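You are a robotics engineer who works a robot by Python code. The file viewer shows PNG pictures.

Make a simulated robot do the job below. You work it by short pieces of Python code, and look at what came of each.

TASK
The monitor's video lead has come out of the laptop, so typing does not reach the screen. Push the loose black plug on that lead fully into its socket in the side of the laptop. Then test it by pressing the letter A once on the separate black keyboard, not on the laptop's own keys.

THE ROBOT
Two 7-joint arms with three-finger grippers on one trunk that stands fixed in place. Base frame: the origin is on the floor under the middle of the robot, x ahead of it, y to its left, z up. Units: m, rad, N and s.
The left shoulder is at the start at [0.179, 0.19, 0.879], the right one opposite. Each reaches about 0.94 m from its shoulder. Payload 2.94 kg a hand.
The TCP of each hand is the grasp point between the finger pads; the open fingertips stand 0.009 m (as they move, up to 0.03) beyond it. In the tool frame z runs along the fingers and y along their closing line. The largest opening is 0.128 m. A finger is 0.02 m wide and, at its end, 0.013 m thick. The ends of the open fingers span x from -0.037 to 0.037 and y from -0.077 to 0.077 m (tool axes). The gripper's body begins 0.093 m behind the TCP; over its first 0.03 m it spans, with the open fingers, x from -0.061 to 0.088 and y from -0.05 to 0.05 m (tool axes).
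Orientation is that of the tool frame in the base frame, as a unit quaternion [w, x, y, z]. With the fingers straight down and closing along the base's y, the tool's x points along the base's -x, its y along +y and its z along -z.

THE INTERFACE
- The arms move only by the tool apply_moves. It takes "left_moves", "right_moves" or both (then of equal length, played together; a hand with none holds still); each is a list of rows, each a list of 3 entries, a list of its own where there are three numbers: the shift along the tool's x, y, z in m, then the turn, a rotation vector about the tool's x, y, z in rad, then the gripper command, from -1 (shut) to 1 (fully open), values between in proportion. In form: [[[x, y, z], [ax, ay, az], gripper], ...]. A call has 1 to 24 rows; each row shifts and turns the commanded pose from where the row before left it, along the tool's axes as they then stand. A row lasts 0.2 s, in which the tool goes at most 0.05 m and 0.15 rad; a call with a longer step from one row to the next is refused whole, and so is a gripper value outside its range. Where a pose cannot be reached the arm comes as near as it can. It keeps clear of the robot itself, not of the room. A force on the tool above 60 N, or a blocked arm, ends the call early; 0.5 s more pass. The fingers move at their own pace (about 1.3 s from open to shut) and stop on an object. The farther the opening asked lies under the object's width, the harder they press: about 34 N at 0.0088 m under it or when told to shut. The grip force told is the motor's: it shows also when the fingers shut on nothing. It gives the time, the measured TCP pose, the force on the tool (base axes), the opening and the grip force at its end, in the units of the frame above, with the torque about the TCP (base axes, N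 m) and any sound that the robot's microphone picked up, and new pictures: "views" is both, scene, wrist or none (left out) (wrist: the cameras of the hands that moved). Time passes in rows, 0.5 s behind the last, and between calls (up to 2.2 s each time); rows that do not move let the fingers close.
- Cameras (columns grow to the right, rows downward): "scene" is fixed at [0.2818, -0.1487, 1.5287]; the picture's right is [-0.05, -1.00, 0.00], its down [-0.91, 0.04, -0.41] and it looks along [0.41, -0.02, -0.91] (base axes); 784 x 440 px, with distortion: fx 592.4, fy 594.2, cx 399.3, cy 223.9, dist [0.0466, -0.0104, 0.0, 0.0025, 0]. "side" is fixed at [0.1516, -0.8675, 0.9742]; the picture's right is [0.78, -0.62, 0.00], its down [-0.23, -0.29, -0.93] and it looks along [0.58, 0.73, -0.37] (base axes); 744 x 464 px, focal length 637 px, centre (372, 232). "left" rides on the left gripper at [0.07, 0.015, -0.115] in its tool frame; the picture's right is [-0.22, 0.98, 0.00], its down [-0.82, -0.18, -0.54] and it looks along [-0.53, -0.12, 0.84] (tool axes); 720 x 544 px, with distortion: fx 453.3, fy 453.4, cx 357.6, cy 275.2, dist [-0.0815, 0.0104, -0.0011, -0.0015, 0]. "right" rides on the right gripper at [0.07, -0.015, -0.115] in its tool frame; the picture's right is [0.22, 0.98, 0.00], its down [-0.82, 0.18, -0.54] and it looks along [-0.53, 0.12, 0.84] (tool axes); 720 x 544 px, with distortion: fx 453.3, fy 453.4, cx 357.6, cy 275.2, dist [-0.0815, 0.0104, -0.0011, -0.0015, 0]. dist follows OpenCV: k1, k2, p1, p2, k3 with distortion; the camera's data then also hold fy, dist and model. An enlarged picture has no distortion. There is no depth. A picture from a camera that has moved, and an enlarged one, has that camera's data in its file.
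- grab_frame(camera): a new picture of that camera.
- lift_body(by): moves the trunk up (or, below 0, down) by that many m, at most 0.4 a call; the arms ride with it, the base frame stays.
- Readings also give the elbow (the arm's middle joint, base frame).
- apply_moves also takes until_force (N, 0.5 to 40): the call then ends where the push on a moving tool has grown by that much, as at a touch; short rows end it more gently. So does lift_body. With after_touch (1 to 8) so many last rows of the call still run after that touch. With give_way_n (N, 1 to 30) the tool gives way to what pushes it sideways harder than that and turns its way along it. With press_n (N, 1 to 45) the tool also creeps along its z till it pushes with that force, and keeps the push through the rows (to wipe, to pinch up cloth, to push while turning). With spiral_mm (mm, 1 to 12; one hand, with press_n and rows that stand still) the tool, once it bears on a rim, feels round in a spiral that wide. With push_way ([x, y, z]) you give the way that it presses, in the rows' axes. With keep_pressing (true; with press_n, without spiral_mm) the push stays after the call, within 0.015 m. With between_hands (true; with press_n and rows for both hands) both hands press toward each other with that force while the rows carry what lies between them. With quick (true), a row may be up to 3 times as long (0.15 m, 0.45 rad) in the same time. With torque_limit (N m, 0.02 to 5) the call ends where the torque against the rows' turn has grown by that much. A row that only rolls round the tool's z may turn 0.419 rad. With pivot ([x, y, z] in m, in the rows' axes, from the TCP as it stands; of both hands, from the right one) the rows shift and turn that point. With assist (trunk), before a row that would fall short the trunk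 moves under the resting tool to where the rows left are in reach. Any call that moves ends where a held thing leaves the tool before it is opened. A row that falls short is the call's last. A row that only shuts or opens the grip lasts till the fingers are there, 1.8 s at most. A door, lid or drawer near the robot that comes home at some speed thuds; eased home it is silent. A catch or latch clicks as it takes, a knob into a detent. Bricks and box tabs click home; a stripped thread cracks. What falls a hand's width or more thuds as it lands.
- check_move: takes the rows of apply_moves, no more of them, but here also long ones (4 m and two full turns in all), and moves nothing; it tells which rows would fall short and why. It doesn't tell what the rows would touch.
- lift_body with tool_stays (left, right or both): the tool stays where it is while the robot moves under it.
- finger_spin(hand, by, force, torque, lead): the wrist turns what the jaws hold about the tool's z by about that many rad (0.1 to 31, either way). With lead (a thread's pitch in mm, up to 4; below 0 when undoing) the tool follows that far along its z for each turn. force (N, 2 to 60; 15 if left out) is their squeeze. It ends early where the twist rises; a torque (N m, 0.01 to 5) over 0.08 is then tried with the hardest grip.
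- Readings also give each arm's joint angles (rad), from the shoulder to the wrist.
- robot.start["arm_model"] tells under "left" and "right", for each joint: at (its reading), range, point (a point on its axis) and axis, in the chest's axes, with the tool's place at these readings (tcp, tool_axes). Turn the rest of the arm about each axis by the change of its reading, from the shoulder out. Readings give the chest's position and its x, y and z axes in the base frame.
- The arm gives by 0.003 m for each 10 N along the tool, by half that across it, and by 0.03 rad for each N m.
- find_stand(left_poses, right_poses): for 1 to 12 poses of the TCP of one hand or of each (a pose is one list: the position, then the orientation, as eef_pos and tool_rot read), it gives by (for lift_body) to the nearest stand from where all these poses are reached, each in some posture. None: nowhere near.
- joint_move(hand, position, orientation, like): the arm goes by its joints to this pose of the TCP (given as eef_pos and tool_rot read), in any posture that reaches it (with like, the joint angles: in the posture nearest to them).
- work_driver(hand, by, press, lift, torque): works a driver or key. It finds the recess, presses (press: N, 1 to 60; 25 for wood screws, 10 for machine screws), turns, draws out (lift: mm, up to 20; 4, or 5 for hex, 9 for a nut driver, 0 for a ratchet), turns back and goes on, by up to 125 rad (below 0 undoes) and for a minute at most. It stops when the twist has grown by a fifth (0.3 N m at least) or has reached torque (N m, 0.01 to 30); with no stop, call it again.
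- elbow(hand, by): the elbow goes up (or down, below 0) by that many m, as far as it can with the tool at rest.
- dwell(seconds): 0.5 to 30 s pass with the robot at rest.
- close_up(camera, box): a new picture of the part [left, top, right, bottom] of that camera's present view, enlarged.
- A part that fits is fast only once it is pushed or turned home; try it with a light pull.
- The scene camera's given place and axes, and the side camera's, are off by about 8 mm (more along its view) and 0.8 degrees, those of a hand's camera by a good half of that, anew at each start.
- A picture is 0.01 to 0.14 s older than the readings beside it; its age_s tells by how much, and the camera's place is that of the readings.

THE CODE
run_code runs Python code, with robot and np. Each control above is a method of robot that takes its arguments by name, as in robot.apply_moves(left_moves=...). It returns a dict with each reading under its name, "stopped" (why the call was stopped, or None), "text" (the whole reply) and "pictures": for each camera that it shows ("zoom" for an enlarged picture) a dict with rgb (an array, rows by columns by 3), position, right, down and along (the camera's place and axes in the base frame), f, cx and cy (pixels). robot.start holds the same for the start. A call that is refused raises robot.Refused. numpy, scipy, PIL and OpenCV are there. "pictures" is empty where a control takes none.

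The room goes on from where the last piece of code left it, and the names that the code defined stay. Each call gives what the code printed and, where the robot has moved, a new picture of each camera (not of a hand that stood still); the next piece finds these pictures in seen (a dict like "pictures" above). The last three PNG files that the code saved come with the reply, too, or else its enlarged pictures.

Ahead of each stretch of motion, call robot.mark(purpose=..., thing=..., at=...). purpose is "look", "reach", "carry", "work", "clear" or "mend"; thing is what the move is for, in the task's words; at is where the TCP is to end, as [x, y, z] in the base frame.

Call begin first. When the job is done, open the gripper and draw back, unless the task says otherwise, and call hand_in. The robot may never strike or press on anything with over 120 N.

Request:
begin()

```text
The code runs in /workdir/runs/start0.
clock: 0.0
left_eef_pos: [0.4879, 0.0097, 0.7294]
left_tool_rot: [0.0, 0.0, 1.0, 0.0]
left_wrist_force: [0.0, 0.6, 0.0]
left_torque: [0.02, 0.02, 0.0]
left_opening: 0.1279
left_gripper_force: 0.0
left_joint angles: [2.009, 0.866, -0.782, 2.22, 1.66, -2.009, 1.773]
left_elbow: [0.5199, 0.3146, 0.8208]
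right_eef_pos: [0.3553, -0.3345, 0.8191]
right_tool_rot: [-0.001, 0.001, 1.0, 0.0]
right_wrist_force: [0.4, -0.3, 1.2]
right_torque: [0.02, -0.01, 0.03]
right_opening: 0.1281
right_gripper_force: 0.1
right_joint angles: [-0.061, 1.574, 1.557, 2.403, 2.143, -2.011, 0.958]
right_elbow: [0.1658, -0.5586, 0.8975]
trunk travel left (down, up): [-0.097, 0.45]
chest position: [0.1318, 0.0005, 0.8872]
chest axes: [[0.7025, -0.0001, -0.7116], [0.0002, 1.0, 0.0], [0.7116, -0.0001, 0.7025]]
at 0 s; pictures: scene, right, left, side
```

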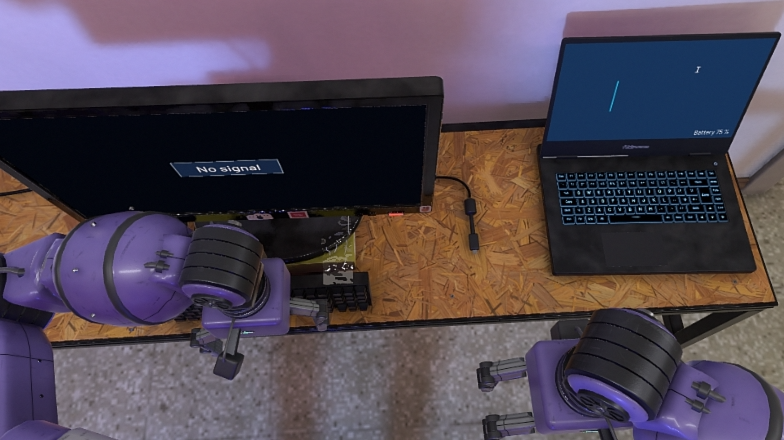

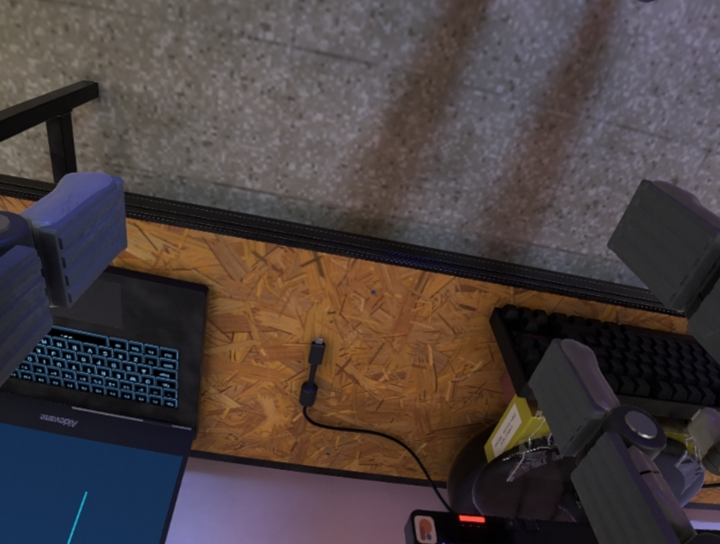

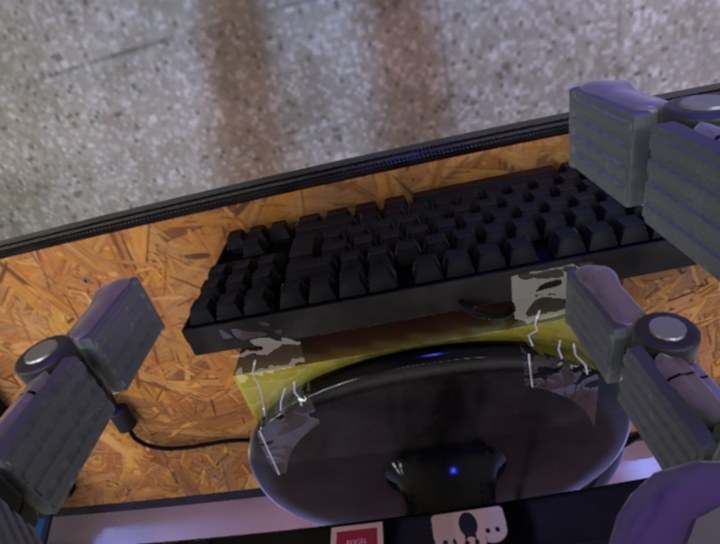

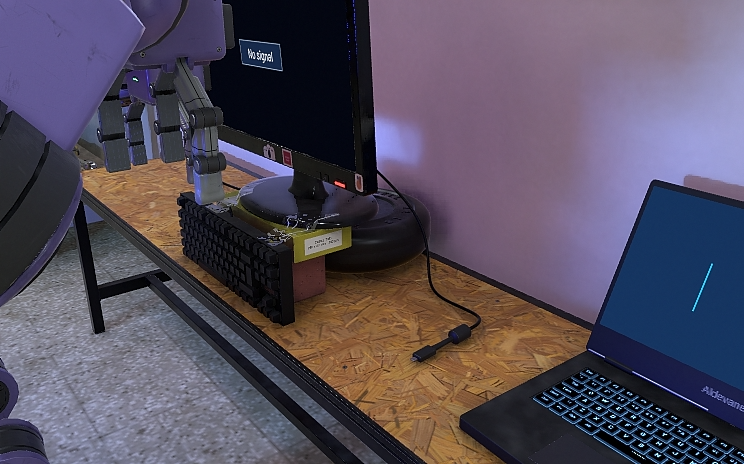

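```python
import cv2, json
from PIL import Image
print(robot.start.keys())
print(robot.start['text'])
for k,v in robot.start['pictures'].items():
    print(k,{a:(b if a!='rgb' else b.shape) for a,b in v.items()})
print(json.dumps(robot.start['arm_model'],default=lambda o:np.array(o).tolist()))
def cu(cam,box,name):
    r=robot.close_up(camera=cam,box=box)
    p=r['pictures']['zoom']
    Image.fromarray(p['rgb']).save(name)
    return p
z1=cu('scene',[420,160,580,290],'z1.png')
z2=cu('side',[390,300,620,450],'z2.png')
z3=cu('right',[150,270,370,470],'z3.png')
print({a:(b if a!='rgb' else b.shape) for a,b in z1.items()})
```

```text
dict_keys(['stopped', 'text', 'clock', 'left_eef_pos', 'left_tool_rot', 'left_wrist_force', 'left_torque', 'left_opening', 'left_gripper_force', 'left_joint angles', 'left_elbow', 'right_eef_pos', 'right_tool_rot', 'right_wrist_force', 'right_torque', 'right_opening', 'right_gripper_force', 'right_joint angles', 'right_elbow', 'trunk travel left (down, up)', 'chest position', 'chest axes', 'pictures', 'arm_model'])
clock: 0.0
left_eef_pos: [0.4879, 0.0097, 0.7294]
left_tool_rot: [0.0, 0.0, 1.0, 0.0]
left_wrist_force: [0.0, 0.6, 0.0]
left_torque: [0.02, 0.02, 0.0]
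left_opening: 0.1279
left_gripper_force: 0.0
left_joint angles: [2.009, 0.866, -0.782, 2.22, 1.66, -2.009, 1.773]
left_elbow: [0.5199, 0.3146, 0.8208]
right_eef_pos: [0.3553, -0.3345, 0.8191]
right_tool_rot: [-0.001, 0.001, 1.0, 0.0]
right_wrist_force: [0.4, -0.3, 1.2]
right_torque: [0.02, -0.01, 0.03]
right_opening: 0.1281
right_gripper_force: 0.1
right_joint angles: [-0.061, 1.574, 1.557, 2.403, 2.143, -2.011, 0.958]
right_elbow: [0.1658, -0.5586, 0.8975]
trunk travel left (down, up): [-0.097, 0.45]
chest position: [0.1318, 0.0005, 0.8872]
chest axes: [[0.7025, -0.0001, -0.7116], [0.0002, 1.0, 0.0], [0.7116, -0.0001, 0.7025]]
scene {'position': array([ 0.2818, -0.1487,  1.5287]), 'right': array([-0.0453, -0.999 ,  0.    ]), 'down': array([-0.9127,  0.0414, -0.4066]), 'along': array([ 0.4062, -0.0184, -0.9136]), 'f': 592.4, 'cx': 399.3, 'cy': 223.9, 'fy': 594.2, 'dist': array([ 0.0466, -0.0104,  0.    ,  0.0025,  0.    ]), 'model': 'radial', 'age_s': 0.047, 'rgb': (440, 784, 3)}
right {'position': array([ 0.286 , -0.3496,  0.9328]), 'right': array([-0.215 ,  0.9767, -0.0011]), 'down': array([0.8213, 0.1814, 0.5409]), 'along': array([ 0.5285,  0.1154, -0.8411]), 'f': 453.3, 'cx': 357.6, 'cy': 275.2, 'fy': 453.4, 'dist': array([-0.0815,  0.0104, -0.0011, -0.0015,  0.    ]), 'model': 'radial', 'age_s': 0.045, 'rgb': (544, 720, 3)}
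left {'position': array([0.4178, 0.0242, 0.8445]), 'right': array([0.2139, 0.9769, 0.0014]), 'down': array([ 0.8215, -0.1806,  0.5409]), 'along': array([ 0.5286, -0.1145, -0.8411]), 'f': 453.3, 'cx': 357.6, 'cy': 275.2, 'fy': 453.4, 'dist': array([-0.0815,  0.0104, -0.0011, -0.0015,  0.    ]), 'model': 'radial', 'age_s': 0.054, 'rgb': (544, 720, 3)}
side {'position': array([ 0.1516, -0.8675,  0.9742]), 'right': array([ 0.7844, -0.6202,  0.    ]), 'down': array([-0.2305, -0.2915, -0.9284]), 'along': array([ 0.5758,  0.7283, -0.3716]), 'f': 637.4, 'cx': 372.0, 'cy': 232.0, 'age_s': 0.025, 'rgb': (464, 744, 3)}
{"left": {"at": [2.0094, 0.86586, -0.78138, 2.21988, 1.65998, -2.00905, 1.77273], "range": [[-1.15192, 2.96706], [-0.40143, 2.56563], [-2.56563, 2.56563], [0.03491, 2.51327], [-2.86234, 2.86234], [-2.00713, 2.00713], [-3.00197, 3.00197]], "point": [[0.02, 0.1256, 0.0], [0.0395, 0.1895, 0.0293], [0.123, 0.2339, 0.084], [0.319, 0.3122, 0.2302], [0.2926, 0.2117, 0.2719], [0.1944, 0.009, 0.3104], [0.2335, 0.009, 0.2718]], "axis": [[0.0, -0.9553, -0.2955], [-0.4247, -0.2675, 0.8649], [-0.7643, -0.4062, -0.5009], [0.6436, -0.4318, -0.6319], [0.4298, 0.8871, -0.1685], [-0.6881, 0.2009, -0.6973], [-0.7118, -0.0002, 0.7024]], "slides": [false, false, false, false, false, false, false], "tcp": [0.3638, 0.0091, 0.1433], "tool_axes": [[-0.7024, 0.0003, -0.7118], [0.0001, 1.0, 0.0004], [0.7118, 0.0002, -0.7024]]}, "right": {"at": [-0.06178, 1.57411, 1.55736, 2.40384, 2.14274, -2.0101, 0.95871], "range": [[-1.15192, 2.96706], [-0.40143, 2.56563], [-2.56563, 2.56563], [0.03491, 2.51327], [-2.86234, 2.86234], [-2.00713, 2.00713], [-3.00197, 3.00197]], "point": [[0.02, -0.1256, 0.0], [0.0187, -0.1986, 0.0], [0.0167, -0.3077, 0.0005], [0.0144, -0.5624, 0.0326], [0.0223, -0.5037, 0.1276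], [0.0365, -0.3342, 0.2802], [0.0757, -0.3343, 0.2416]], "axis": [[0.0, -0.9553, 0.2955], [-0.9981, 0.0182, 0.0589], [-0.018, -0.9998, 0.0038], [-0.9972, 0.0183, 0.0724], [0.0621, 0.7415, 0.668], [0.5746, -0.5738, 0.5836], [0.7122, -0.0007, -0.702]], "slides": [false, false, false, false, false, false, false], "tcp": [0.206, -0.3344, 0.1131], "tool_axes": [[-0.702, -0.0009, -0.7122], [-0.0001, 1.0, -0.0011], [0.7122, -0.0007, -0.702]]}}
{'position': array([ 0.2818, -0.1487,  1.5287]), 'right': array([-0.0453, -0.999 ,  0.    ]), 'down': array([-0.9127,  0.0414, -0.4066]), 'along': array([ 0.4062, -0.0184, -0.9136]), 'f': 2029.6, 'cx': 49.0, 'cy': 217.8, 'age_s': 0.047, 'rgb': (443, 784, 3)}
at 0 s; pictures: z1.png, z2.png, z3.png
```

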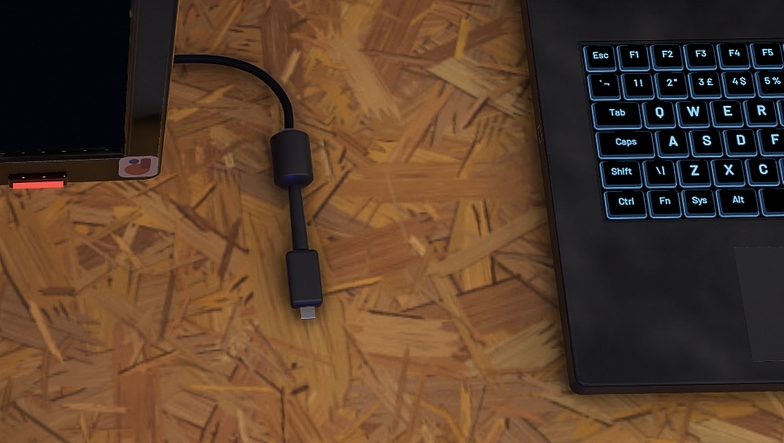

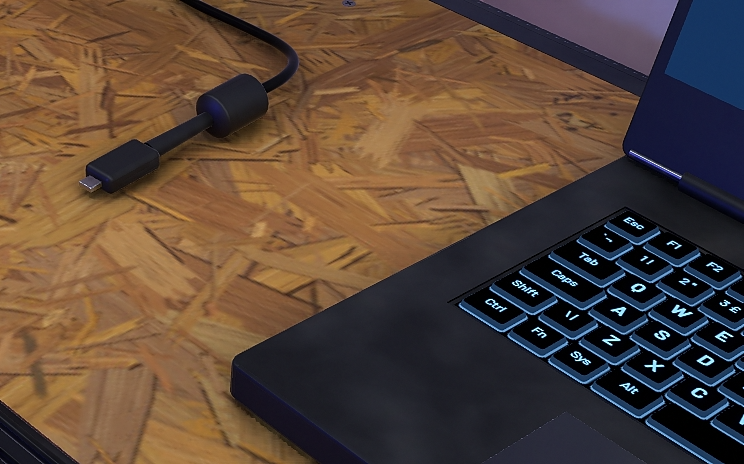

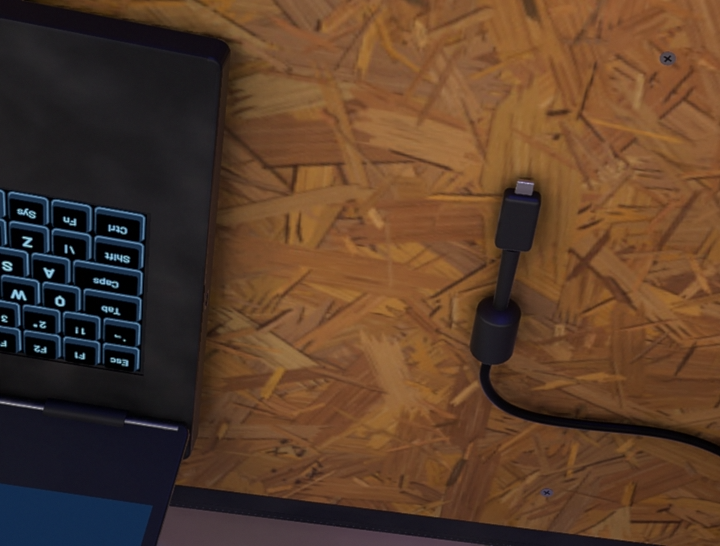

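```python
def gam(p,name,g=0.55):
    im=(255*(p['rgb']/255.)**g).astype(np.uint8); Image.fromarray(im).save(name)
z4=cu('scene',[510,160,590,230],'z4.png');gam(z4,'z4.png')
z5=cu('right',[160,320,260,420],'z5.png');gam(z5,'z5.png')
z6=cu('side',[160,170,360,340],'z6.png');gam(z6,'z6.png')
```

```text
at 0 s; pictures: z4.png, z5.png, z6.png
```

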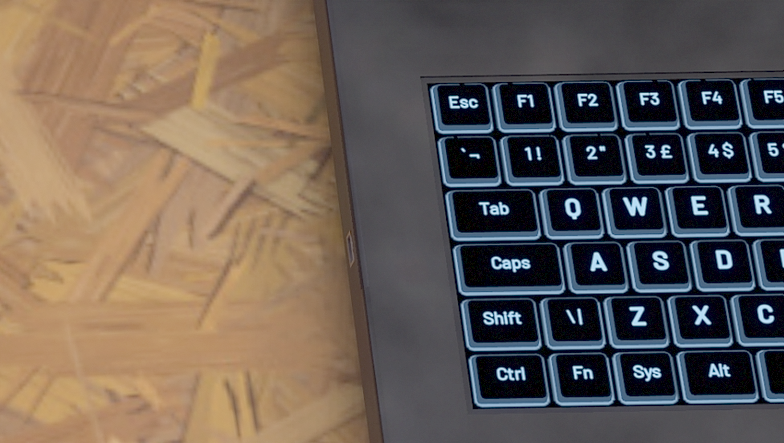

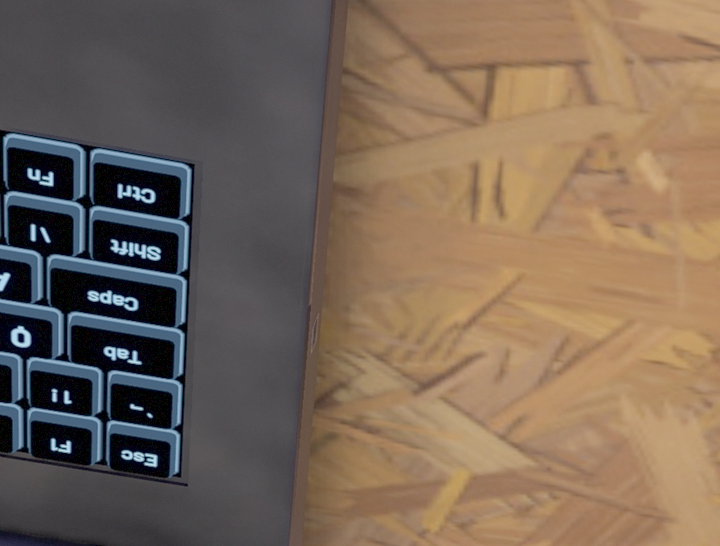

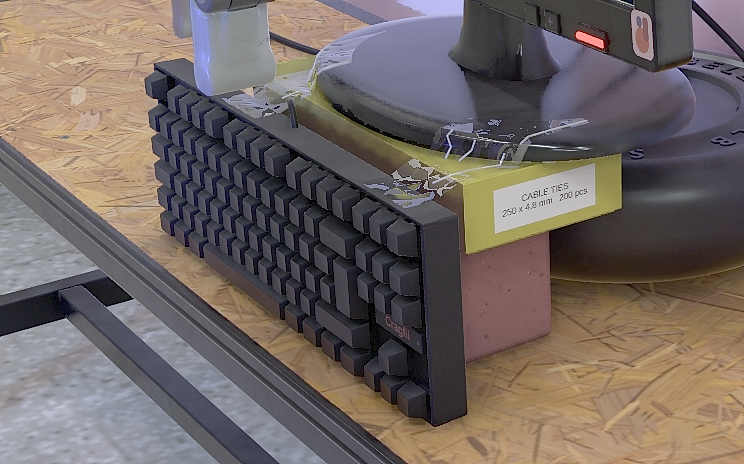

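```python
z7=cu('left',[0,370,200,544],'z7.png');gam(z7,'z7.png')
z8=cu('scene',[480,130,620,290],'z8.png');gam(z8,'z8.png')
z9=cu('left',[380,130,680,330],'z9.png');gam(z9,'z9.png',0.45)
```

```text
at 0 s; pictures: z7.png, z8.png, z9.png
```

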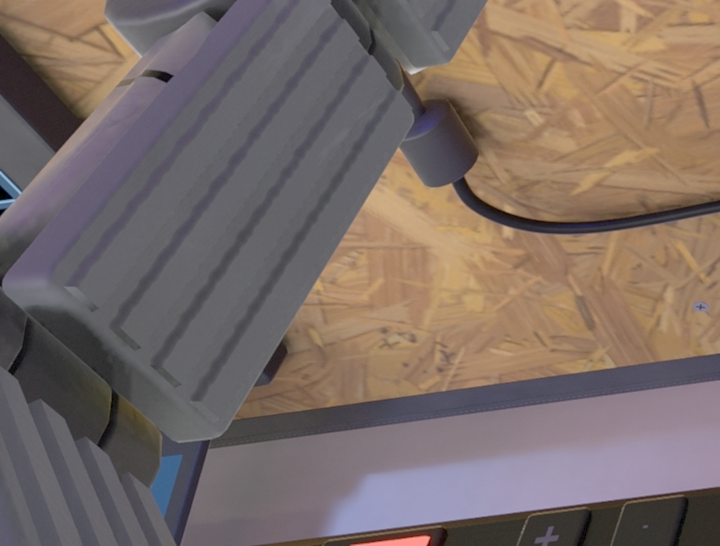

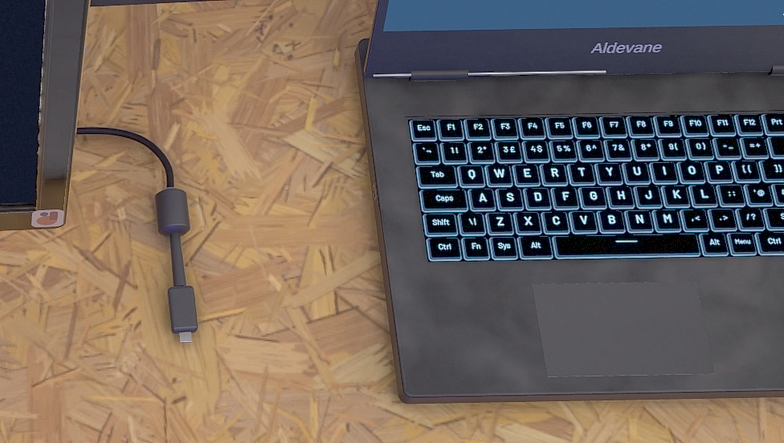

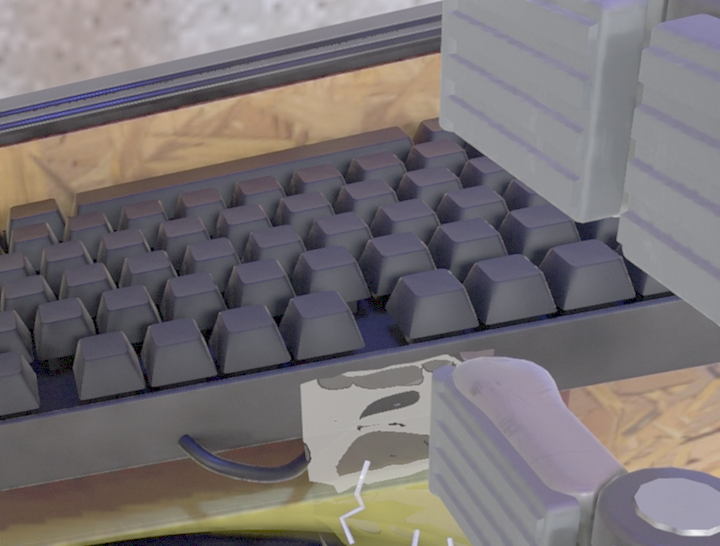

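```python
from scipy.spatial.transform import Rotation as Rot
from scipy.optimize import least_squares
np.set_printoptions(precision=4,suppress=True,linewidth=150)
def Kof(p): return np.array([[p['f'],0,p['cx']],[0,p.get('fy',p['f']),p['cy']],[0,0,1.]])
def Dof(p): return np.array(p.get('dist',np.zeros(5)),float)
def Rof(p):
    M=np.stack([p['right'],p['down'],p['along']],1); u,s,vt=np.linalg.svd(M); return u@vt
def norm_pts(p,uv):
    return cv2.undistortPoints(np.array(uv,float).reshape(-1,1,2),Kof(p),Dof(p)).reshape(-1,2)
def ray(p,uv):
    n=norm_pts(p,uv)[0]; d=Rof(p)@np.array([n[0],n[1],1]); return np.array(p['position']),d/np.linalg.norm(d)
def tri(*obs):
    A=np.zeros((3,3));b=np.zeros(3);rs=[ray(p,uv) for p,uv in obs]
    for o,d in rs:
        M=np.eye(3)-np.outer(d,d);A+=M;b+=M@o
    X=np.linalg.solve(A,b)
    return X,[round(float(np.linalg.norm(np.cross(X-o,d))),4) for o,d in rs]
def onz(p,uv,z):
    o,d=ray(p,uv); return o+d*(z-o[2])/d[2]
def proj(p,X):
    X=np.array(X,float).reshape(-1,3); Xc=(X-p['position'])@Rof(p)
    return cv2.projectPoints(Xc,np.zeros(3),np.zeros(3),Kof(p),Dof(p))[0].reshape(-1,2)
print('plug tip',tri((z1,(308,318)),(z2,(85,186)),(z3,(526,181))))
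print('socket',tri((z4,(350,248)),(z5,(314,332))))
print('A key',tri((z1,(673,141)),(z2,(618,312)),(z3,(49,273))))
print('Ctrl key',tri((z1,(626,201)),(z2,(496,306)),(z3,(118,227))))
print('ferrite',tri((z1,(291,157)),(z2,(232,105)),(z3,(496,331))))
print('screw',tri((z2,(348,3)),(z3,(546,492)),(z7,(700,307))))
P0=robot.start['pictures']
```

```text
plug tip (array([ 0.6741, -0.3104,  0.4806]), [0.0062, 0.0089, 0.0048])
socket (array([ 0.7874, -0.4594,  0.4841]), [0.0056, 0.0056])
A key (array([ 0.7625, -0.5268,  0.5011]), [0.0083, 0.0112, 0.0103])
Ctrl key (array([ 0.7274, -0.4946,  0.4997]), [0.0082, 0.01, 0.0094])
ferrite (array([ 0.7698, -0.3089,  0.4886]), [0.0054, 0.0101, 0.006])
screw (array([ 0.8909, -0.2681,  0.4946]), [0.013, 0.0049, 0.01])
at 0 s; pictures: none, as the robot has not moved
```

```python
def tiles(cam,boxes):
    out=[]
    for b in boxes:
        out.append(robot.close_up(camera=cam,box=[int(x) for x in b])['pictures']['zoom'])
    return out
T0={}
T0['scene']=tiles('scene',[[340,110,560,235],[340,215,560,340],[540,110,784,240],[540,200,784,330],[0,180,220,350]])
T0['side']=tiles('side',[[60,140,300,300],[240,230,480,380],[300,310,540,460],[420,240,660,390],[500,310,744,464]])
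T0['right']=tiles('right',[[120,200,360,380],[300,220,540,400],[160,340,400,520],[330,340,570,520],[0,290,240,470],[480,280,720,460]])
T0['left']=tiles('left',[[0,200,280,410],[0,330,280,540],[230,110,510,320],[440,180,720,400]])
def ortho(p,z,x0,x1,y0,y1,res):
    xs=np.arange(x1,x0,-res);ys=np.arange(y1,y0,-res)
    X,Y=np.meshgrid(xs,ys,indexing='ij')
    Pw=np.stack([X,Y,np.full_like(X,z)],-1).reshape(-1,3)
    Xc=(Pw-p['position'])@Rof(p)
    n=Xc[:,:2]/Xc[:,2:]
    d=Dof(p);r2=(n**2).sum(1)
    rad=1+d[0]*r2+d[1]*r2**2
    xd=n[:,0]*rad+2*d[2]*n[:,0]*n[:,1]+d[3]*(r2+2*n[:,0]**2)
    yd=n[:,1]*rad+d[2]*(r2+2*n[:,1]**2)+2*d[3]*n[:,0]*n[:,1]
    K=Kof(p);u=(K[0,0]*xd+K[0,2]).reshape(X.shape).astype(np.float32);v=(K[1,1]*yd+K[1,2]).reshape(X.shape).astype(np.float32)
    u[(Xc[:,2]<=0).reshape(X.shape)]=-10
    return cv2.remap(p['rgb'],u,v,cv2.INTER_LINEAR)
ext=(0.5,1.0,-0.9,0.6);res=0.0007
O={}
for c in T0:
    o=ortho(P0[c],0.48,*ext,res)
    for t in T0[c]:
        o2=ortho(t,0.48,*ext,res);m=cv2.erode((o2.sum(2)>0).astype(np.uint8),np.ones((5,5)))>0
        o[m]=o2[m]
    O[c]=o
Image.fromarray(np.vstack([O['scene'],O['side']])).resize((1500,1000)).save('o1.png')
Image.fromarray(np.vstack([O['right'],O['left']])).resize((1500,1000)).save('o2.png')
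```

```text
at 0 s; pictures: o1.png, o2.png
```

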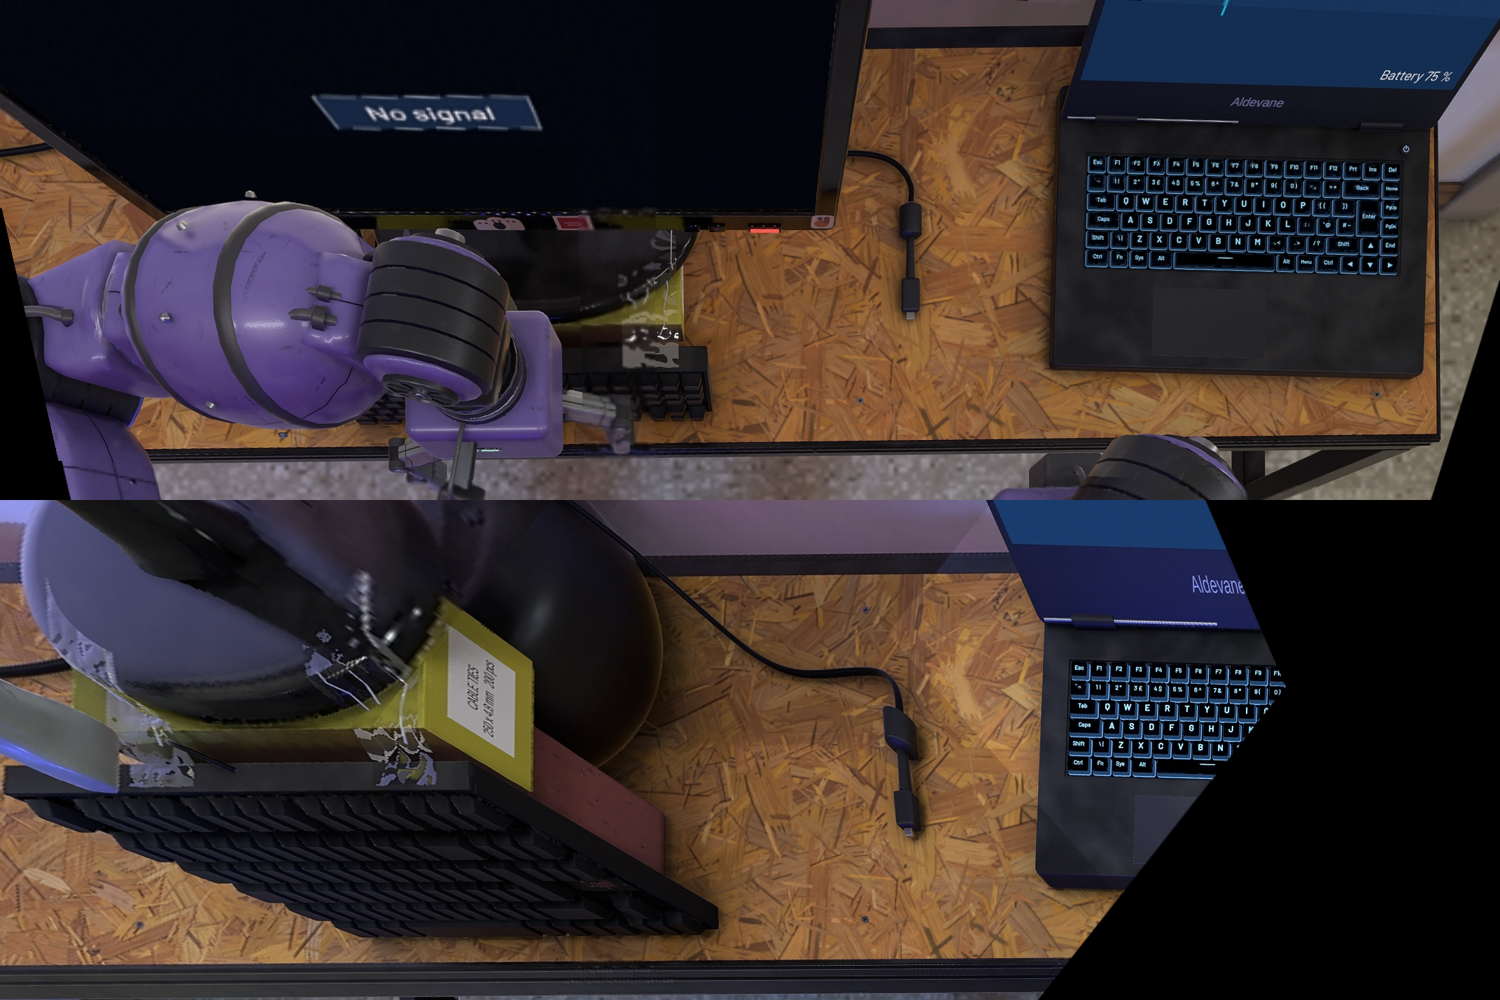

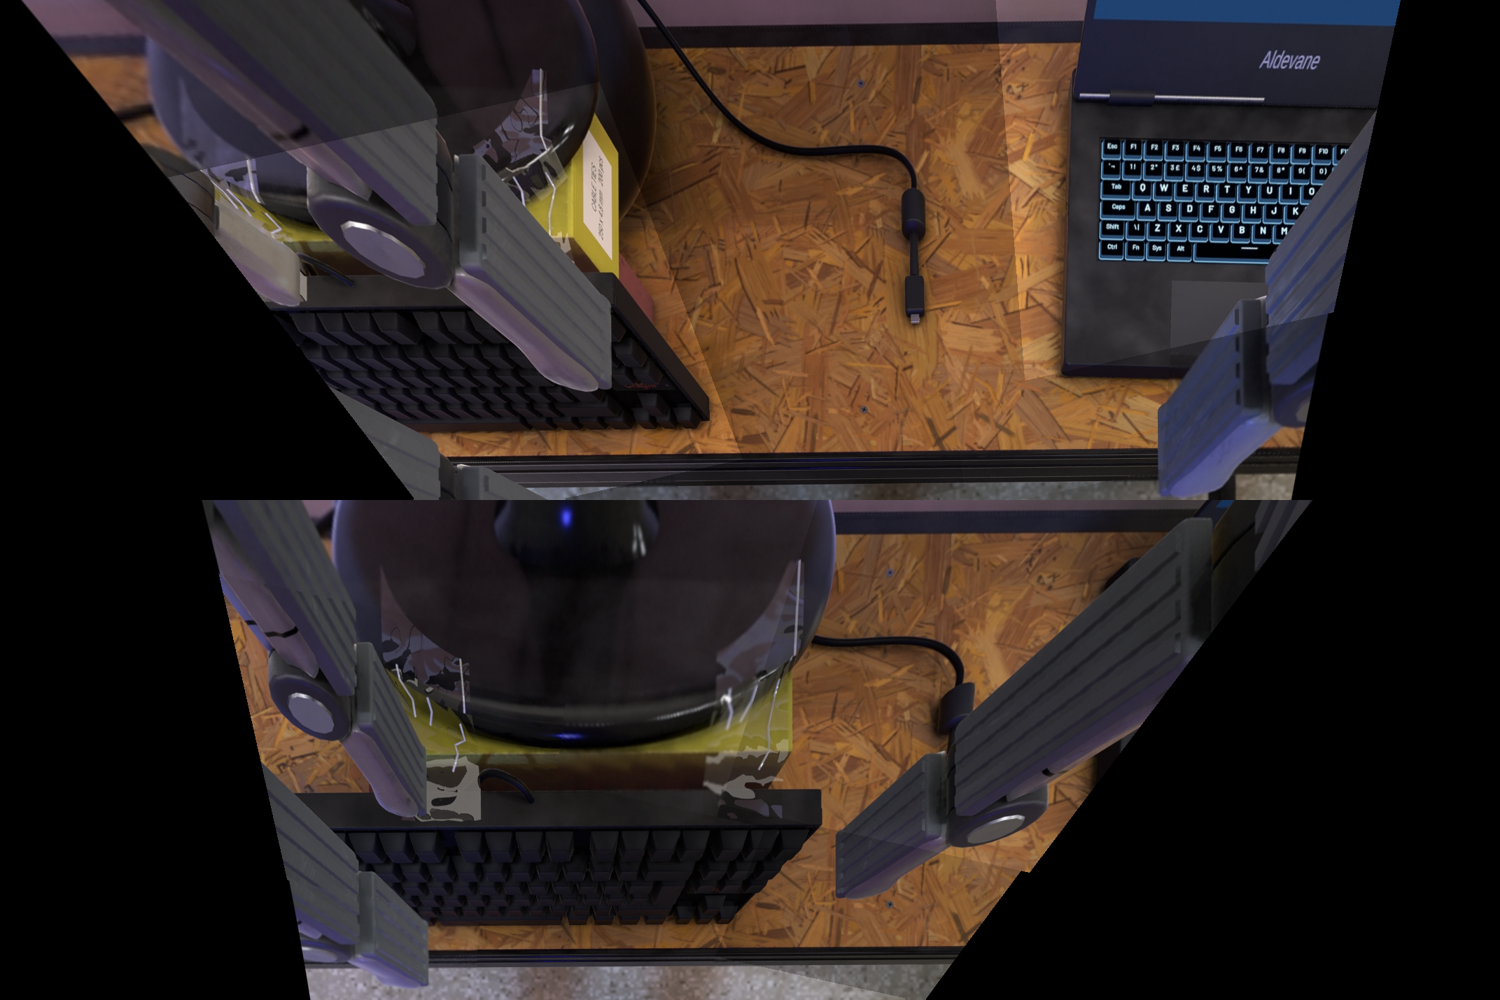

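```python
def woodmask(o):
    b=cv2.GaussianBlur(o,(0,0),1.5).astype(float)
    return (b[...,0]>70)&(b[...,0]>b[...,2]*1.35)&(b[...,0]>b[...,1]*1.15)
def hp(o):
    g=np.log(o.astype(np.float32).mean(2)+5)
    return cv2.GaussianBlur(g,(0,0),1.0)-cv2.GaussianBlur(g,(0,0),8)
def match(oa,ob,ext,res,z,h=22,S=70,step=24,thr=0.7):
    ma,mb=woodmask(oa),woodmask(ob);ga,gb=hp(oa),hp(ob);out=[]
    H,W=ma.shape
    for i in range(h,H-h,step):
        for j in range(h,W-h,step):
            if ma[i-h:i+h+1,j-h:j+h+1].mean()<0.98: continue
            i0,i1,j0,j1=max(0,i-h-S),min(H,i+h+S+1),max(0,j-h-S),min(W,j+h+S+1)
            if mb[i0:i1,j0:j1].mean()<0.05: continue
            r=cv2.matchTemplate(gb[i0:i1,j0:j1],ga[i-h:i+h+1,j-h:j+h+1],cv2.TM_CCOEFF_NORMED)
            a,b=np.unravel_index(r.argmax(),r.shape)
            if r[a,b]<thr or a in(0,r.shape[0]-1) or b in (0,r.shape[1]-1): continue
            da=0.5*(r[a-1,b]-r[a+1,b])/(r[a-1,b]-2*r[a,b]+r[a+1,b]);db=0.5*(r[a,b-1]-r[a,b+1])/(r[a,b-1]-2*r[a,b]+r[a,b+1])
            ii,jj=i0+a+h,j0+b+h
            if mb[ii-h:ii+h+1,jj-h:jj+h+1].mean()<0.97: continue
            out.append([ext[1]-i*res,ext[3]-j*res,z,ext[1]-(ii+da)*res,ext[3]-(jj+db)*res,z])
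    out=np.array(out).reshape(-1,6)
    if len(out)>=8:
        Hm,inl=cv2.findHomography(out[:,:2]*1000,out[:,3:5]*1000,cv2.RANSAC,1.2)
        out=out[inl.ravel()>0]
    return out
def tonorm(p,X):
    Xc=(X-p['position'])@Rof(p);return Xc[:,:2]/Xc[:,2:]
PAIRS=[]
names=list(O)
for a in range(4):
    for b in range(a+1,4):
        m=match(O[names[a]],O[names[b]],ext,res,0.48)
        print(names[a],names[b],len(m),(m[:,3:]-m[:,:3]).mean(0))
        PAIRS.append((names[a],P0[names[a]],tonorm(P0[names[a]],m[:,:3]),names[b],P0[names[b]],tonorm(P0[names[b]],m[:,3:])))
CI={'scene':0,'side':1,'right':2,'left':3}
def cpose(x,c,p):
    e=x[6*CI[c]:6*CI[c]+6];R=Rof(p)
    return p['position']+R@e[:3],R@Rot.from_rotvec(e[3:]).as_matrix()
def hit(o,R,n,z):
    d=np.c_[n,np.ones(len(n))]@R.T
    return o+d*((z-o[2])/d[:,2:])
def resid(x):
    r=[]
    for ca,pa,na,cb,pb,nb in PAIRS:
        if len(na)==0: continue
        A=hit(*cpose(x,ca,pa),na,x[24]);B=hit(*cpose(x,cb,pb),nb,x[24])
        r.append(((A-B)[:,:2]/0.0004).ravel())
    sg=np.r_[[.005,.005,.01,.008,.008,.008]*2,[.003,.003,.005,.0045,.0045,.0045]*2]
    r.append(x[:24]/sg)
    return np.concatenate(r)
s=least_squares(resid,np.r_[np.zeros(24),0.48],loss='soft_l1',x_scale=0.01)
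XB=s.x;print(XB[:24].reshape(4,6),XB[24],np.sqrt((s.fun[:-24]**2).mean()))
print(np.sqrt(np.diag(np.linalg.inv(s.jac.T@s.jac))))
def fix(c,p):
    q=dict(p);o,R=cpose(XB,c,p);q['position']=o;q['right'],q['down'],q['along']=R.T;return q
f1,f2,f3,f4,f5=fix('scene',z1),fix('side',z2),fix('right',z3),fix('scene',z4),fix('right',z5)
print('plug tip',tri((f1,(308,318)),(f2,(85,186)),(f3,(526,181))))
print('socket',tri((f4,(350,248)),(f5,(314,332))))
print('A key',tri((f1,(673,141)),(f2,(618,312)),(f3,(49,273))))
print('Ctrl key',tri((f1,(626,201)),(f2,(496,306)),(f3,(118,227))))
print('ferrite',tri((f1,(291,157)),(f2,(232,105)),(f3,(496,331))))
```

```text
scene side 259 [-0.0208 -0.0063  0.    ]
scene right 287 [-0.0046 -0.006   0.    ]
scene left 89 [ 0.0055 -0.0339  0.    ]
side right 312 [0.0172 0.0027 0.    ]
side left 103 [ 0.0282 -0.0254  0.    ]
right left 132 [ 0.0082 -0.028   0.    ]
[[ 0.0628  0.0694  0.2019 -0.0067 -0.0005  0.0039]
 [-0.0555 -0.0336  0.1742  0.0069 -0.0039 -0.0028]
 [ 0.0023  0.0035  0.04   -0.0025  0.0019  0.0029]
 [-0.1116  0.0003 -0.0011  0.0089  0.0003 -0.0015]] 0.6097984348347861 0.36930722802934945
[0.0097 0.011  0.0326 0.002  0.002  0.0029 0.0098 0.0052 0.0271 0.0006 0.003  0.0012 0.0041 0.0031 0.0071 0.0007 0.002  0.0027 0.0189 0.0027 0.0052
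 0.0009 0.0018 0.0027 0.0175]
plug tip (array([ 0.5593, -0.3194,  0.6131]), [0.0001, 0.0001, 0.0002])
socket (array([ 0.6283, -0.4147,  0.6176]), [0.0001, 0.0001])
A key (array([ 0.6198, -0.4626,  0.6237]), [0.0002, 0.0004, 0.0004])
Ctrl key (array([ 0.5962, -0.4412,  0.6232]), [0.0001, 0.0002, 0.0003])
ferrite (array([ 0.6228, -0.3185,  0.6179]), [0.0004, 0.0003, 0.0002])
at 0 s; pictures: none, as the robot has not moved
```

```python
SG=np.r_[[.005,.005,.01,.008,.008,.008]*2,[.003,.003,.005,.0045,.0045,.0045]*2]
def rob(r): return np.sign(r)*np.sqrt(2*(np.sqrt(1+r*r)-1))
def resid(x):
    r=[]
    for ca,pa,na,cb,pb,nb in PAIRS:
        if len(na)==0: continue
        A=hit(*cpose(x,ca,pa),na,x[24]);o,R=cpose(x,cb,pb);Xc=(A-o)@R
        r.append(rob(((Xc[:,:2]/Xc[:,2:]-nb)/0.0004).ravel()))
    r.append(x[:24]/SG)
    return np.concatenate(r)
s=least_squares(resid,np.r_[np.zeros(24),0.48],x_scale=0.01)
XB=s.x;print(XB[:24].reshape(4,6),XB[24],np.sqrt((s.fun[:-24]**2).mean()))
print(np.sqrt(np.diag(np.linalg.inv(s.jac.T@s.jac))))
f1,f2,f3,f4,f5=fix('scene',z1),fix('side',z2),fix('right',z3),fix('scene',z4),fix('right',z5)
print('plug tip',tri((f1,(308,318)),(f2,(85,186)),(f3,(526,181))))
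print('socket',tri((f4,(350,248)),(f5,(314,332))))
print('A key',tri((f1,(673,141)),(f2,(618,312)),(f3,(49,273))))
print('Ctrl key',tri((f1,(626,201)),(f2,(496,306)),(f3,(118,227))))
print('ferrite',tri((f1,(291,157)),(f2,(232,105)),(f3,(496,331))))
a=cu('side',[400,320,480,370],'a.png');gam(a,'a.png')
b=cu('right',[280,325,350,415],'b.png');gam(b,'b.png')
c=cu('scene',[440,190,510,262],'c.png');gam(c,'c.png')
pa0,pb0,pc0=a,b,c
```

```text
[[ 0.0117  0.0044 -0.0068 -0.0068 -0.0011  0.0058]
 [ 0.0012 -0.0098 -0.0009  0.0071 -0.0021 -0.0022]
 [-0.0003  0.0012  0.0088 -0.0026  0.0014  0.0045]
 [ 0.0026 -0.0024 -0.0021  0.009  -0.0004 -0.    ]] 0.500324449981666 0.7014458049767099
[0.0021 0.0023 0.0052 0.0011 0.0015 0.0024 0.0029 0.0026 0.0052 0.0003 0.0024 0.001  0.002  0.0019 0.003  0.0004 0.0015 0.0022 0.0025 0.002  0.0029
 0.0004 0.0014 0.0022 0.0037]
plug tip (array([ 0.657 , -0.3158,  0.5052]), [0.0002, 0.0002, 0.0003])
socket (array([ 0.7575, -0.4554,  0.5117]), [0.0001, 0.0001])
A key (array([ 0.7449, -0.5254,  0.5207]), [0.0003, 0.0006, 0.0005])
Ctrl key (array([ 0.7105, -0.494 ,  0.5199]), [0.0002, 0.0003, 0.0004])
ferrite (array([ 0.7497, -0.3147,  0.5122]), [0.0006, 0.0005, 0.0004])
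at 0 s; pictures: a.png, b.png, c.png
```

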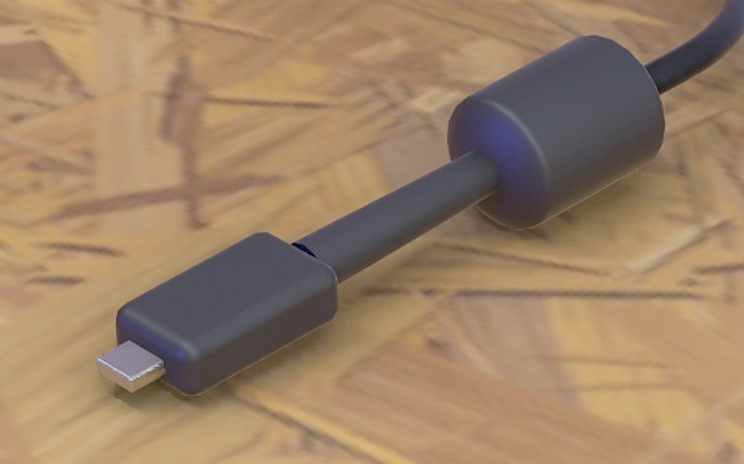

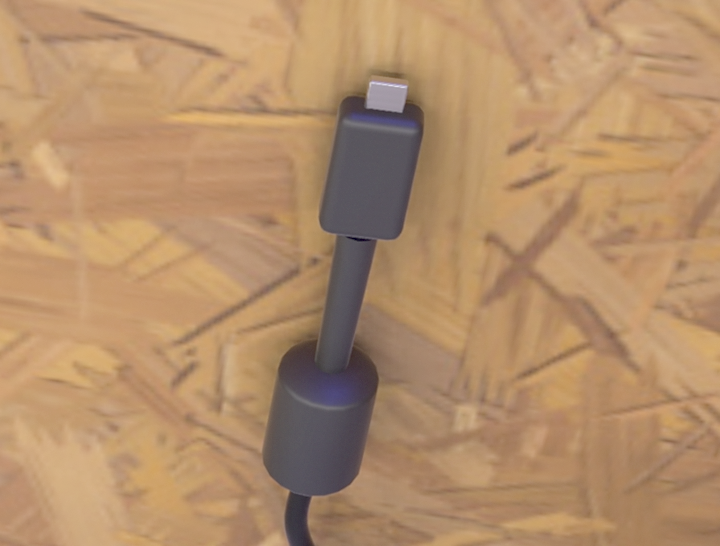

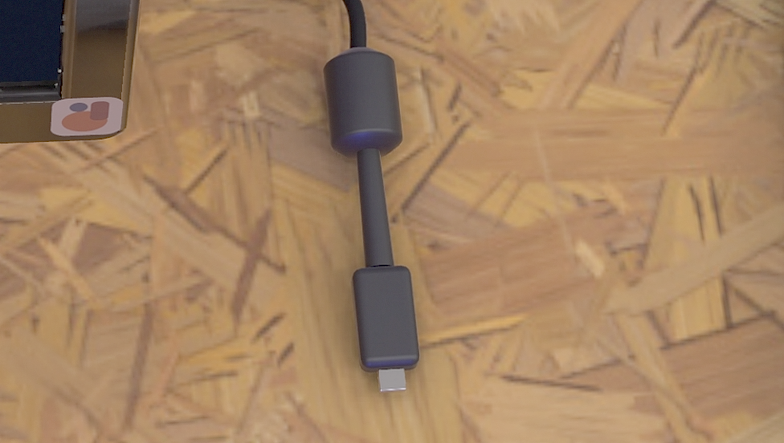

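```python
fa,fb,fc=fix('side',pa0),fix('right',pb0),fix('scene',pc0)
print('tip top corner +y',tri((fa,(97,360)),(fb,(407,85)),(fc,(381,388))))
print('tip top corner -y',tri((fa,(132,380)),(fb,(371,82)),(fc,(406,387))))
print('tip root +y',tri((fa,(129,341)),(fb,(403,112)),(fc,(379,369))))
print('tip root -y',tri((fa,(164,361)),(fb,(366,108)),(fc,(404,369))))
print('body rear top mid',tri((fa,(300,250)),(fb,(360,236)),(fc,(380,267))))
print('body front top mid',tri((fa,(156,328)),(fb,(381,127)),(fc,(389,358))))
print('ferrite rear',tri((fa,(650,78)),(fb,(300,480)),(fc,(358,52))))
for uv in [(353,270),(409,268),(361,366),(419,364)]: print('body',onz(fc,uv,0.506))
for uv in [(324,65),(394,60),(331,140),(402,137)]: print('ferr',onz(fc,uv,0.512))
F0={c:fix(c,P0[c]) for c in P0}
f8=fix('scene',z8)
print('laptop edge top')
for p,uv in [(f4,(327,0)),(f4,(383,440)),(f5,(333,0)),(f5,(289,545))]: print(onz(p,uv,0.520))
print('laptop edge bottom')
for p,uv in [(f4,(314,0)),(f4,(369,440)),(f5,(349,0)),(f5,(303,545))]: print(onz(p,uv,0.503))
print('laptop front',onz(F0['scene'],(556,274),0.52),onz(F0['scene'],(753,270),0.52))
print('monitor lower right corner',tri((F0['scene'],(432,213)),(F0['side'],(366,195)),(F0['right'],(412,512))))
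print('monitor red led',tri((F0['scene'],(396,215)),(F0['side'],(341,185)),(F0['right'],(472,519))))
o,d=ray(F0['scene'],(441,92));print('monitor top right', [o+d*(x-o[0])/d[0] for x in (0.68,0.70,0.72,0.74)])
print('kbd right top back',tri((F0['side'],(293,246)),(F0['left'],(196,354)),(F0['scene'],(368,272))))
print('kbd right bottom front',onz(F0['side'],(283,326),0.5))
print('desk front',onz(F0['scene'],(400,320),0.5),onz(F0['scene'],(100,342),0.5),'back',onz(F0['scene'],(490,130),0.5))
```

```text
tip top corner +y (array([ 0.6572, -0.3122,  0.5055]), [0.0002, 0.0003, 0.0005])
tip top corner -y (array([ 0.6572, -0.3197,  0.506 ]), [0.0001, 0.0004, 0.0004])
tip root +y (array([ 0.6633, -0.3121,  0.5064]), [0.0002, 0.0005, 0.0004])
tip root -y (array([ 0.6631, -0.3197,  0.5069]), [0.0003, 0.0005, 0.0004])
body rear top mid (array([ 0.6944, -0.3152,  0.5115]), [0.0001, 0.0002, 0.0002])
body front top mid (array([ 0.6656, -0.3155,  0.5093]), [0.0001, 0.0002, 0.0001])
ferrite rear (array([ 0.7665, -0.3162,  0.515 ]), [0.0015, 0.0003, 0.0017])
body [ 0.696  -0.3079  0.506 ]
body [ 0.6958 -0.3249  0.506 ]
body [ 0.6647 -0.3072  0.506 ]
body [ 0.6645 -0.3247  0.506 ]
ferr [ 0.7625 -0.3047  0.512 ]
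ferr [ 0.7631 -0.3265  0.512 ]
ferr [ 0.7369 -0.3044  0.512 ]
ferr [ 0.7368 -0.3263  0.512 ]
laptop edge top
[ 0.8382 -0.4585  0.52  ]
[ 0.6913 -0.4536  0.52  ]
[ 0.6449 -0.4518  0.52  ]
[ 0.8275 -0.4574  0.52  ]
laptop edge bottom
[ 0.8478 -0.4595  0.503 ]
[ 0.6985 -0.4544  0.503 ]
[ 0.659  -0.4526  0.503 ]
[ 0.8491 -0.4583  0.503 ]
laptop front [ 0.6049 -0.4539  0.52  ] [ 0.5958 -0.799   0.52  ]
monitor lower right corner (array([ 0.6463, -0.2251,  0.7198]), [0.0013, 0.0017, 0.0014])
monitor red led (array([ 0.6449, -0.1709,  0.7212]), [0.001, 0.0012, 0.0012])
monitor top right [array([ 0.68  , -0.226 ,  0.9728]), array([ 0.7   , -0.2293,  0.9451]), array([ 0.72  , -0.2325,  0.9175]), array([ 0.74  , -0.2358,  0.8899])]
kbd right top back (array([ 0.5912, -0.1213,  0.6236]), [0.0033, 0.0024, 0.0016])
kbd right bottom front [ 0.5709 -0.1195  0.5   ]
desk front [ 0.5401 -0.1711  0.5   ] [0.5295 0.3522 0.5   ] back [ 0.9238 -0.374   0.5   ]
at 0 s; pictures: none, as the robot has not moved
```

```python
a=cu('side',[70,0,270,210],'a.png');gam(a,'a.png')
b=cu('scene',[460,300,720,440],'b.png');gam(b,'b.png')
c=cu('scene',[160,220,350,390],'c.png');gam(c,'c.png')
def Rq(q): return Rot.from_quat([q[1],q[2],q[3],q[0]]).as_matrix()
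def qR(R):
    q=Rot.from_matrix(R).as_quat();return [q[3],q[0],q[1],q[2]]
S=robot.start
for h in('right',):
    R=Rq(S[h+'_tool_rot']);t=np.array(S[h+'_eef_pos'])
    for loc in [(0.01,-0.064,0.009),(-0.01,-0.064,0.009),(0.037,0.064,0.009),(0.017,0.064,0.009),(-0.017,0.064,0.009),(-0.037,0.064,0.009),(0,0,0)]:
        print(loc,proj(P0[h],t+R@loc),proj(F0[h],t+R@loc))
print(proj(F0['left'],[0.7575,-0.4554,0.5117]))
```

```text
(0.01, -0.064, 0.009) [[149.1269 183.0439]] [[134.3954 171.987 ]]
(-0.01, -0.064, 0.009) [[150.5441 242.2931]] [[137.2203 235.966 ]]
(0.037, 0.064, 0.009) [[597.5472 188.6391]] [[614.0505 176.1778]]
(0.017, 0.064, 0.009) [[567.5052 246.6487]] [[581.2486 238.7147]]
(-0.017, 0.064, 0.009) [[523.8129 328.6767]] [[533.8674 326.2667]]
(-0.037, 0.064, 0.009) [[501.9019 368.8338]] [[510.293  368.6879]]
(0, 0, 0) [[357.509  268.9476]] [[358.038 263.1  ]]
[[ 24.7458 435.4771]]
at 0 s; pictures: a.png, b.png, c.png
```

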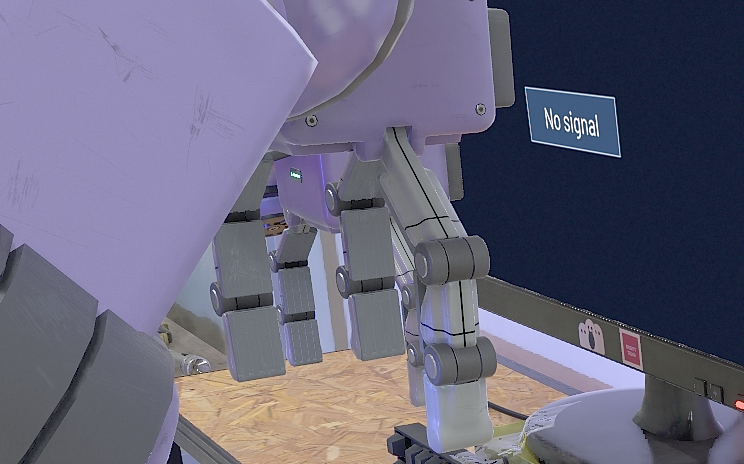

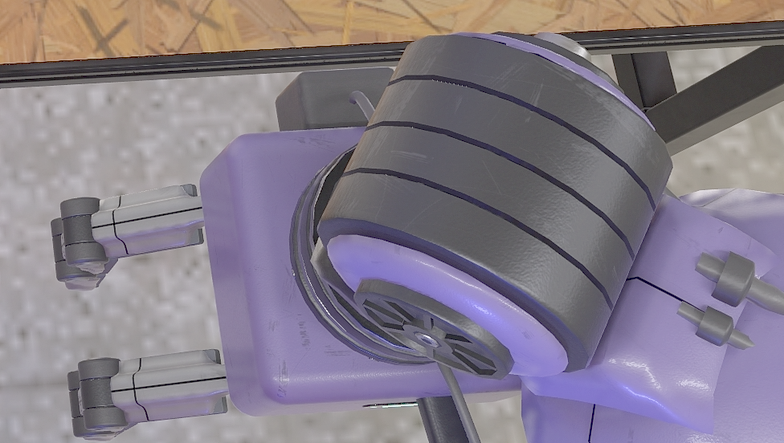

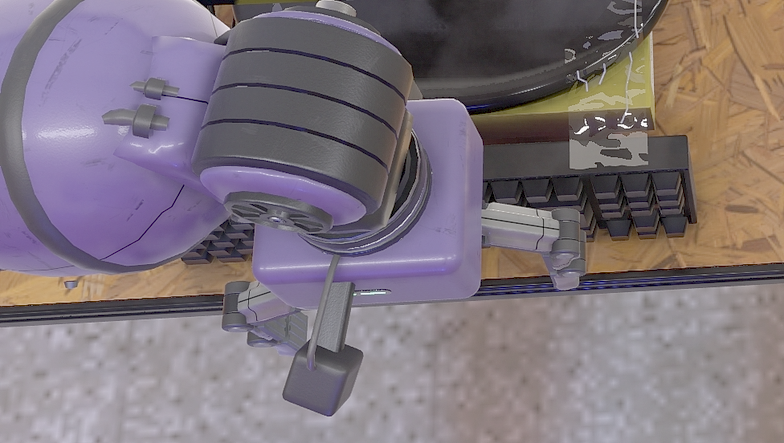

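```python
def Rdown(yaw):  # tool x along heading yaw(deg), z down
    a=np.radians(yaw);x=np.array([np.cos(a),np.sin(a),0]);z=np.array([0,0,-1.]);return np.stack([x,np.cross(z,x),z],1)
CMD={h:(np.array(S[h+'_eef_pos']),Rq(S[h+'_tool_rot'])) for h in('left','right')}
def rows_from(p,R,poses):
    rows=[]
    for p2,R2,g in poses:
        rows.append([(R.T@(p2-p)).tolist(),Rot.from_matrix(R.T@R2).as_rotvec().tolist(),float(g)]);p,R=p2,R2
    return rows
def lin(p0,y0,p1,y1,n,g):
    return [(np.array(p0)+(np.array(p1)-np.array(p0))*k/n,Rdown(y0+(y1-y0)*k/n),g) for k in range(1,n+1)]
p0,R0=CMD['right']
for yg in (0,180,360):
    ps=lin(p0,180,[0.68,-0.316,0.58],yg,12,0)+lin([0.68,-0.316,0.58],yg,[0.68,-0.316,0.52],yg,2,0)+lin([0.68,-0.316,0.53],yg,[0.757,-0.43,0.53],yg+88,8,0)
    r=robot.check_move(right_moves=rows_from(p0,R0,ps));print(yg,r)
```

```text
0 {'stopped': None, 'text': 'right hand would fall short: row 11, 12, 13, 14, 15, 16, 17, 18, 19, 20, 21, 22 (row 11: joint 2, 7 at its end (1 is at the shoulder); short by 0.029 m and 0.244 rad; another posture of the arm reaches the last pose; with assist the robot looks for a place from which the rows are in reach)', 'right hand would fall short': 'row 11, 12, 13, 14, 15, 16, 17, 18, 19, 20, 21, 22 (row 11: joint 2, 7 at its end (1 is at the shoulder); short by 0.029 m and 0.244 rad; another posture of the arm reaches the last pose; with assist the robot looks for a place from which the rows are in reach)', 'pictures': {}}
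180 {'stopped': None, 'text': "right hand would fall short: row 10, 12, 13, 14, 15, 16, 17, 18, 19, 20, 21, 22 (row 10: the arm would meet the robot's body; short by 0.011 m and 0.0 rad; the last pose is in reach with the trunk moved by -0.05 m; with assist the robot looks for a place from which the rows are in reach)", 'right hand would fall short': "row 10, 12, 13, 14, 15, 16, 17, 18, 19, 20, 21, 22 (row 10: the arm would meet the robot's body; short by 0.011 m and 0.0 rad; the last pose is in reach with the trunk moved by -0.05 m; with assist the robot looks for a place from which the rows are in reach)", 'pictures': {}}
360 {'stopped': None, 'text': "right hand would fall short: row 11, 12, 13, 14, 15, 16, 17, 18, 19, 20, 21, 22 (row 11: the arm would meet the robot's body; short by 0.032 m and 0.262 rad; another posture of the arm reaches the last pose; with assist the robot looks for a place from which the rows are in reach)", 'right hand would fall short': "row 11, 12, 13, 14, 15, 16, 17, 18, 19, 20, 21, 22 (row 11: the arm would meet the robot's body; short by 0.032 m and 0.262 rad; another posture of the arm reaches the last pose; with assist the robot looks for a place from which the rows are in reach)", 'pictures': {}}
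at 0 s; pictures: scene, side
```

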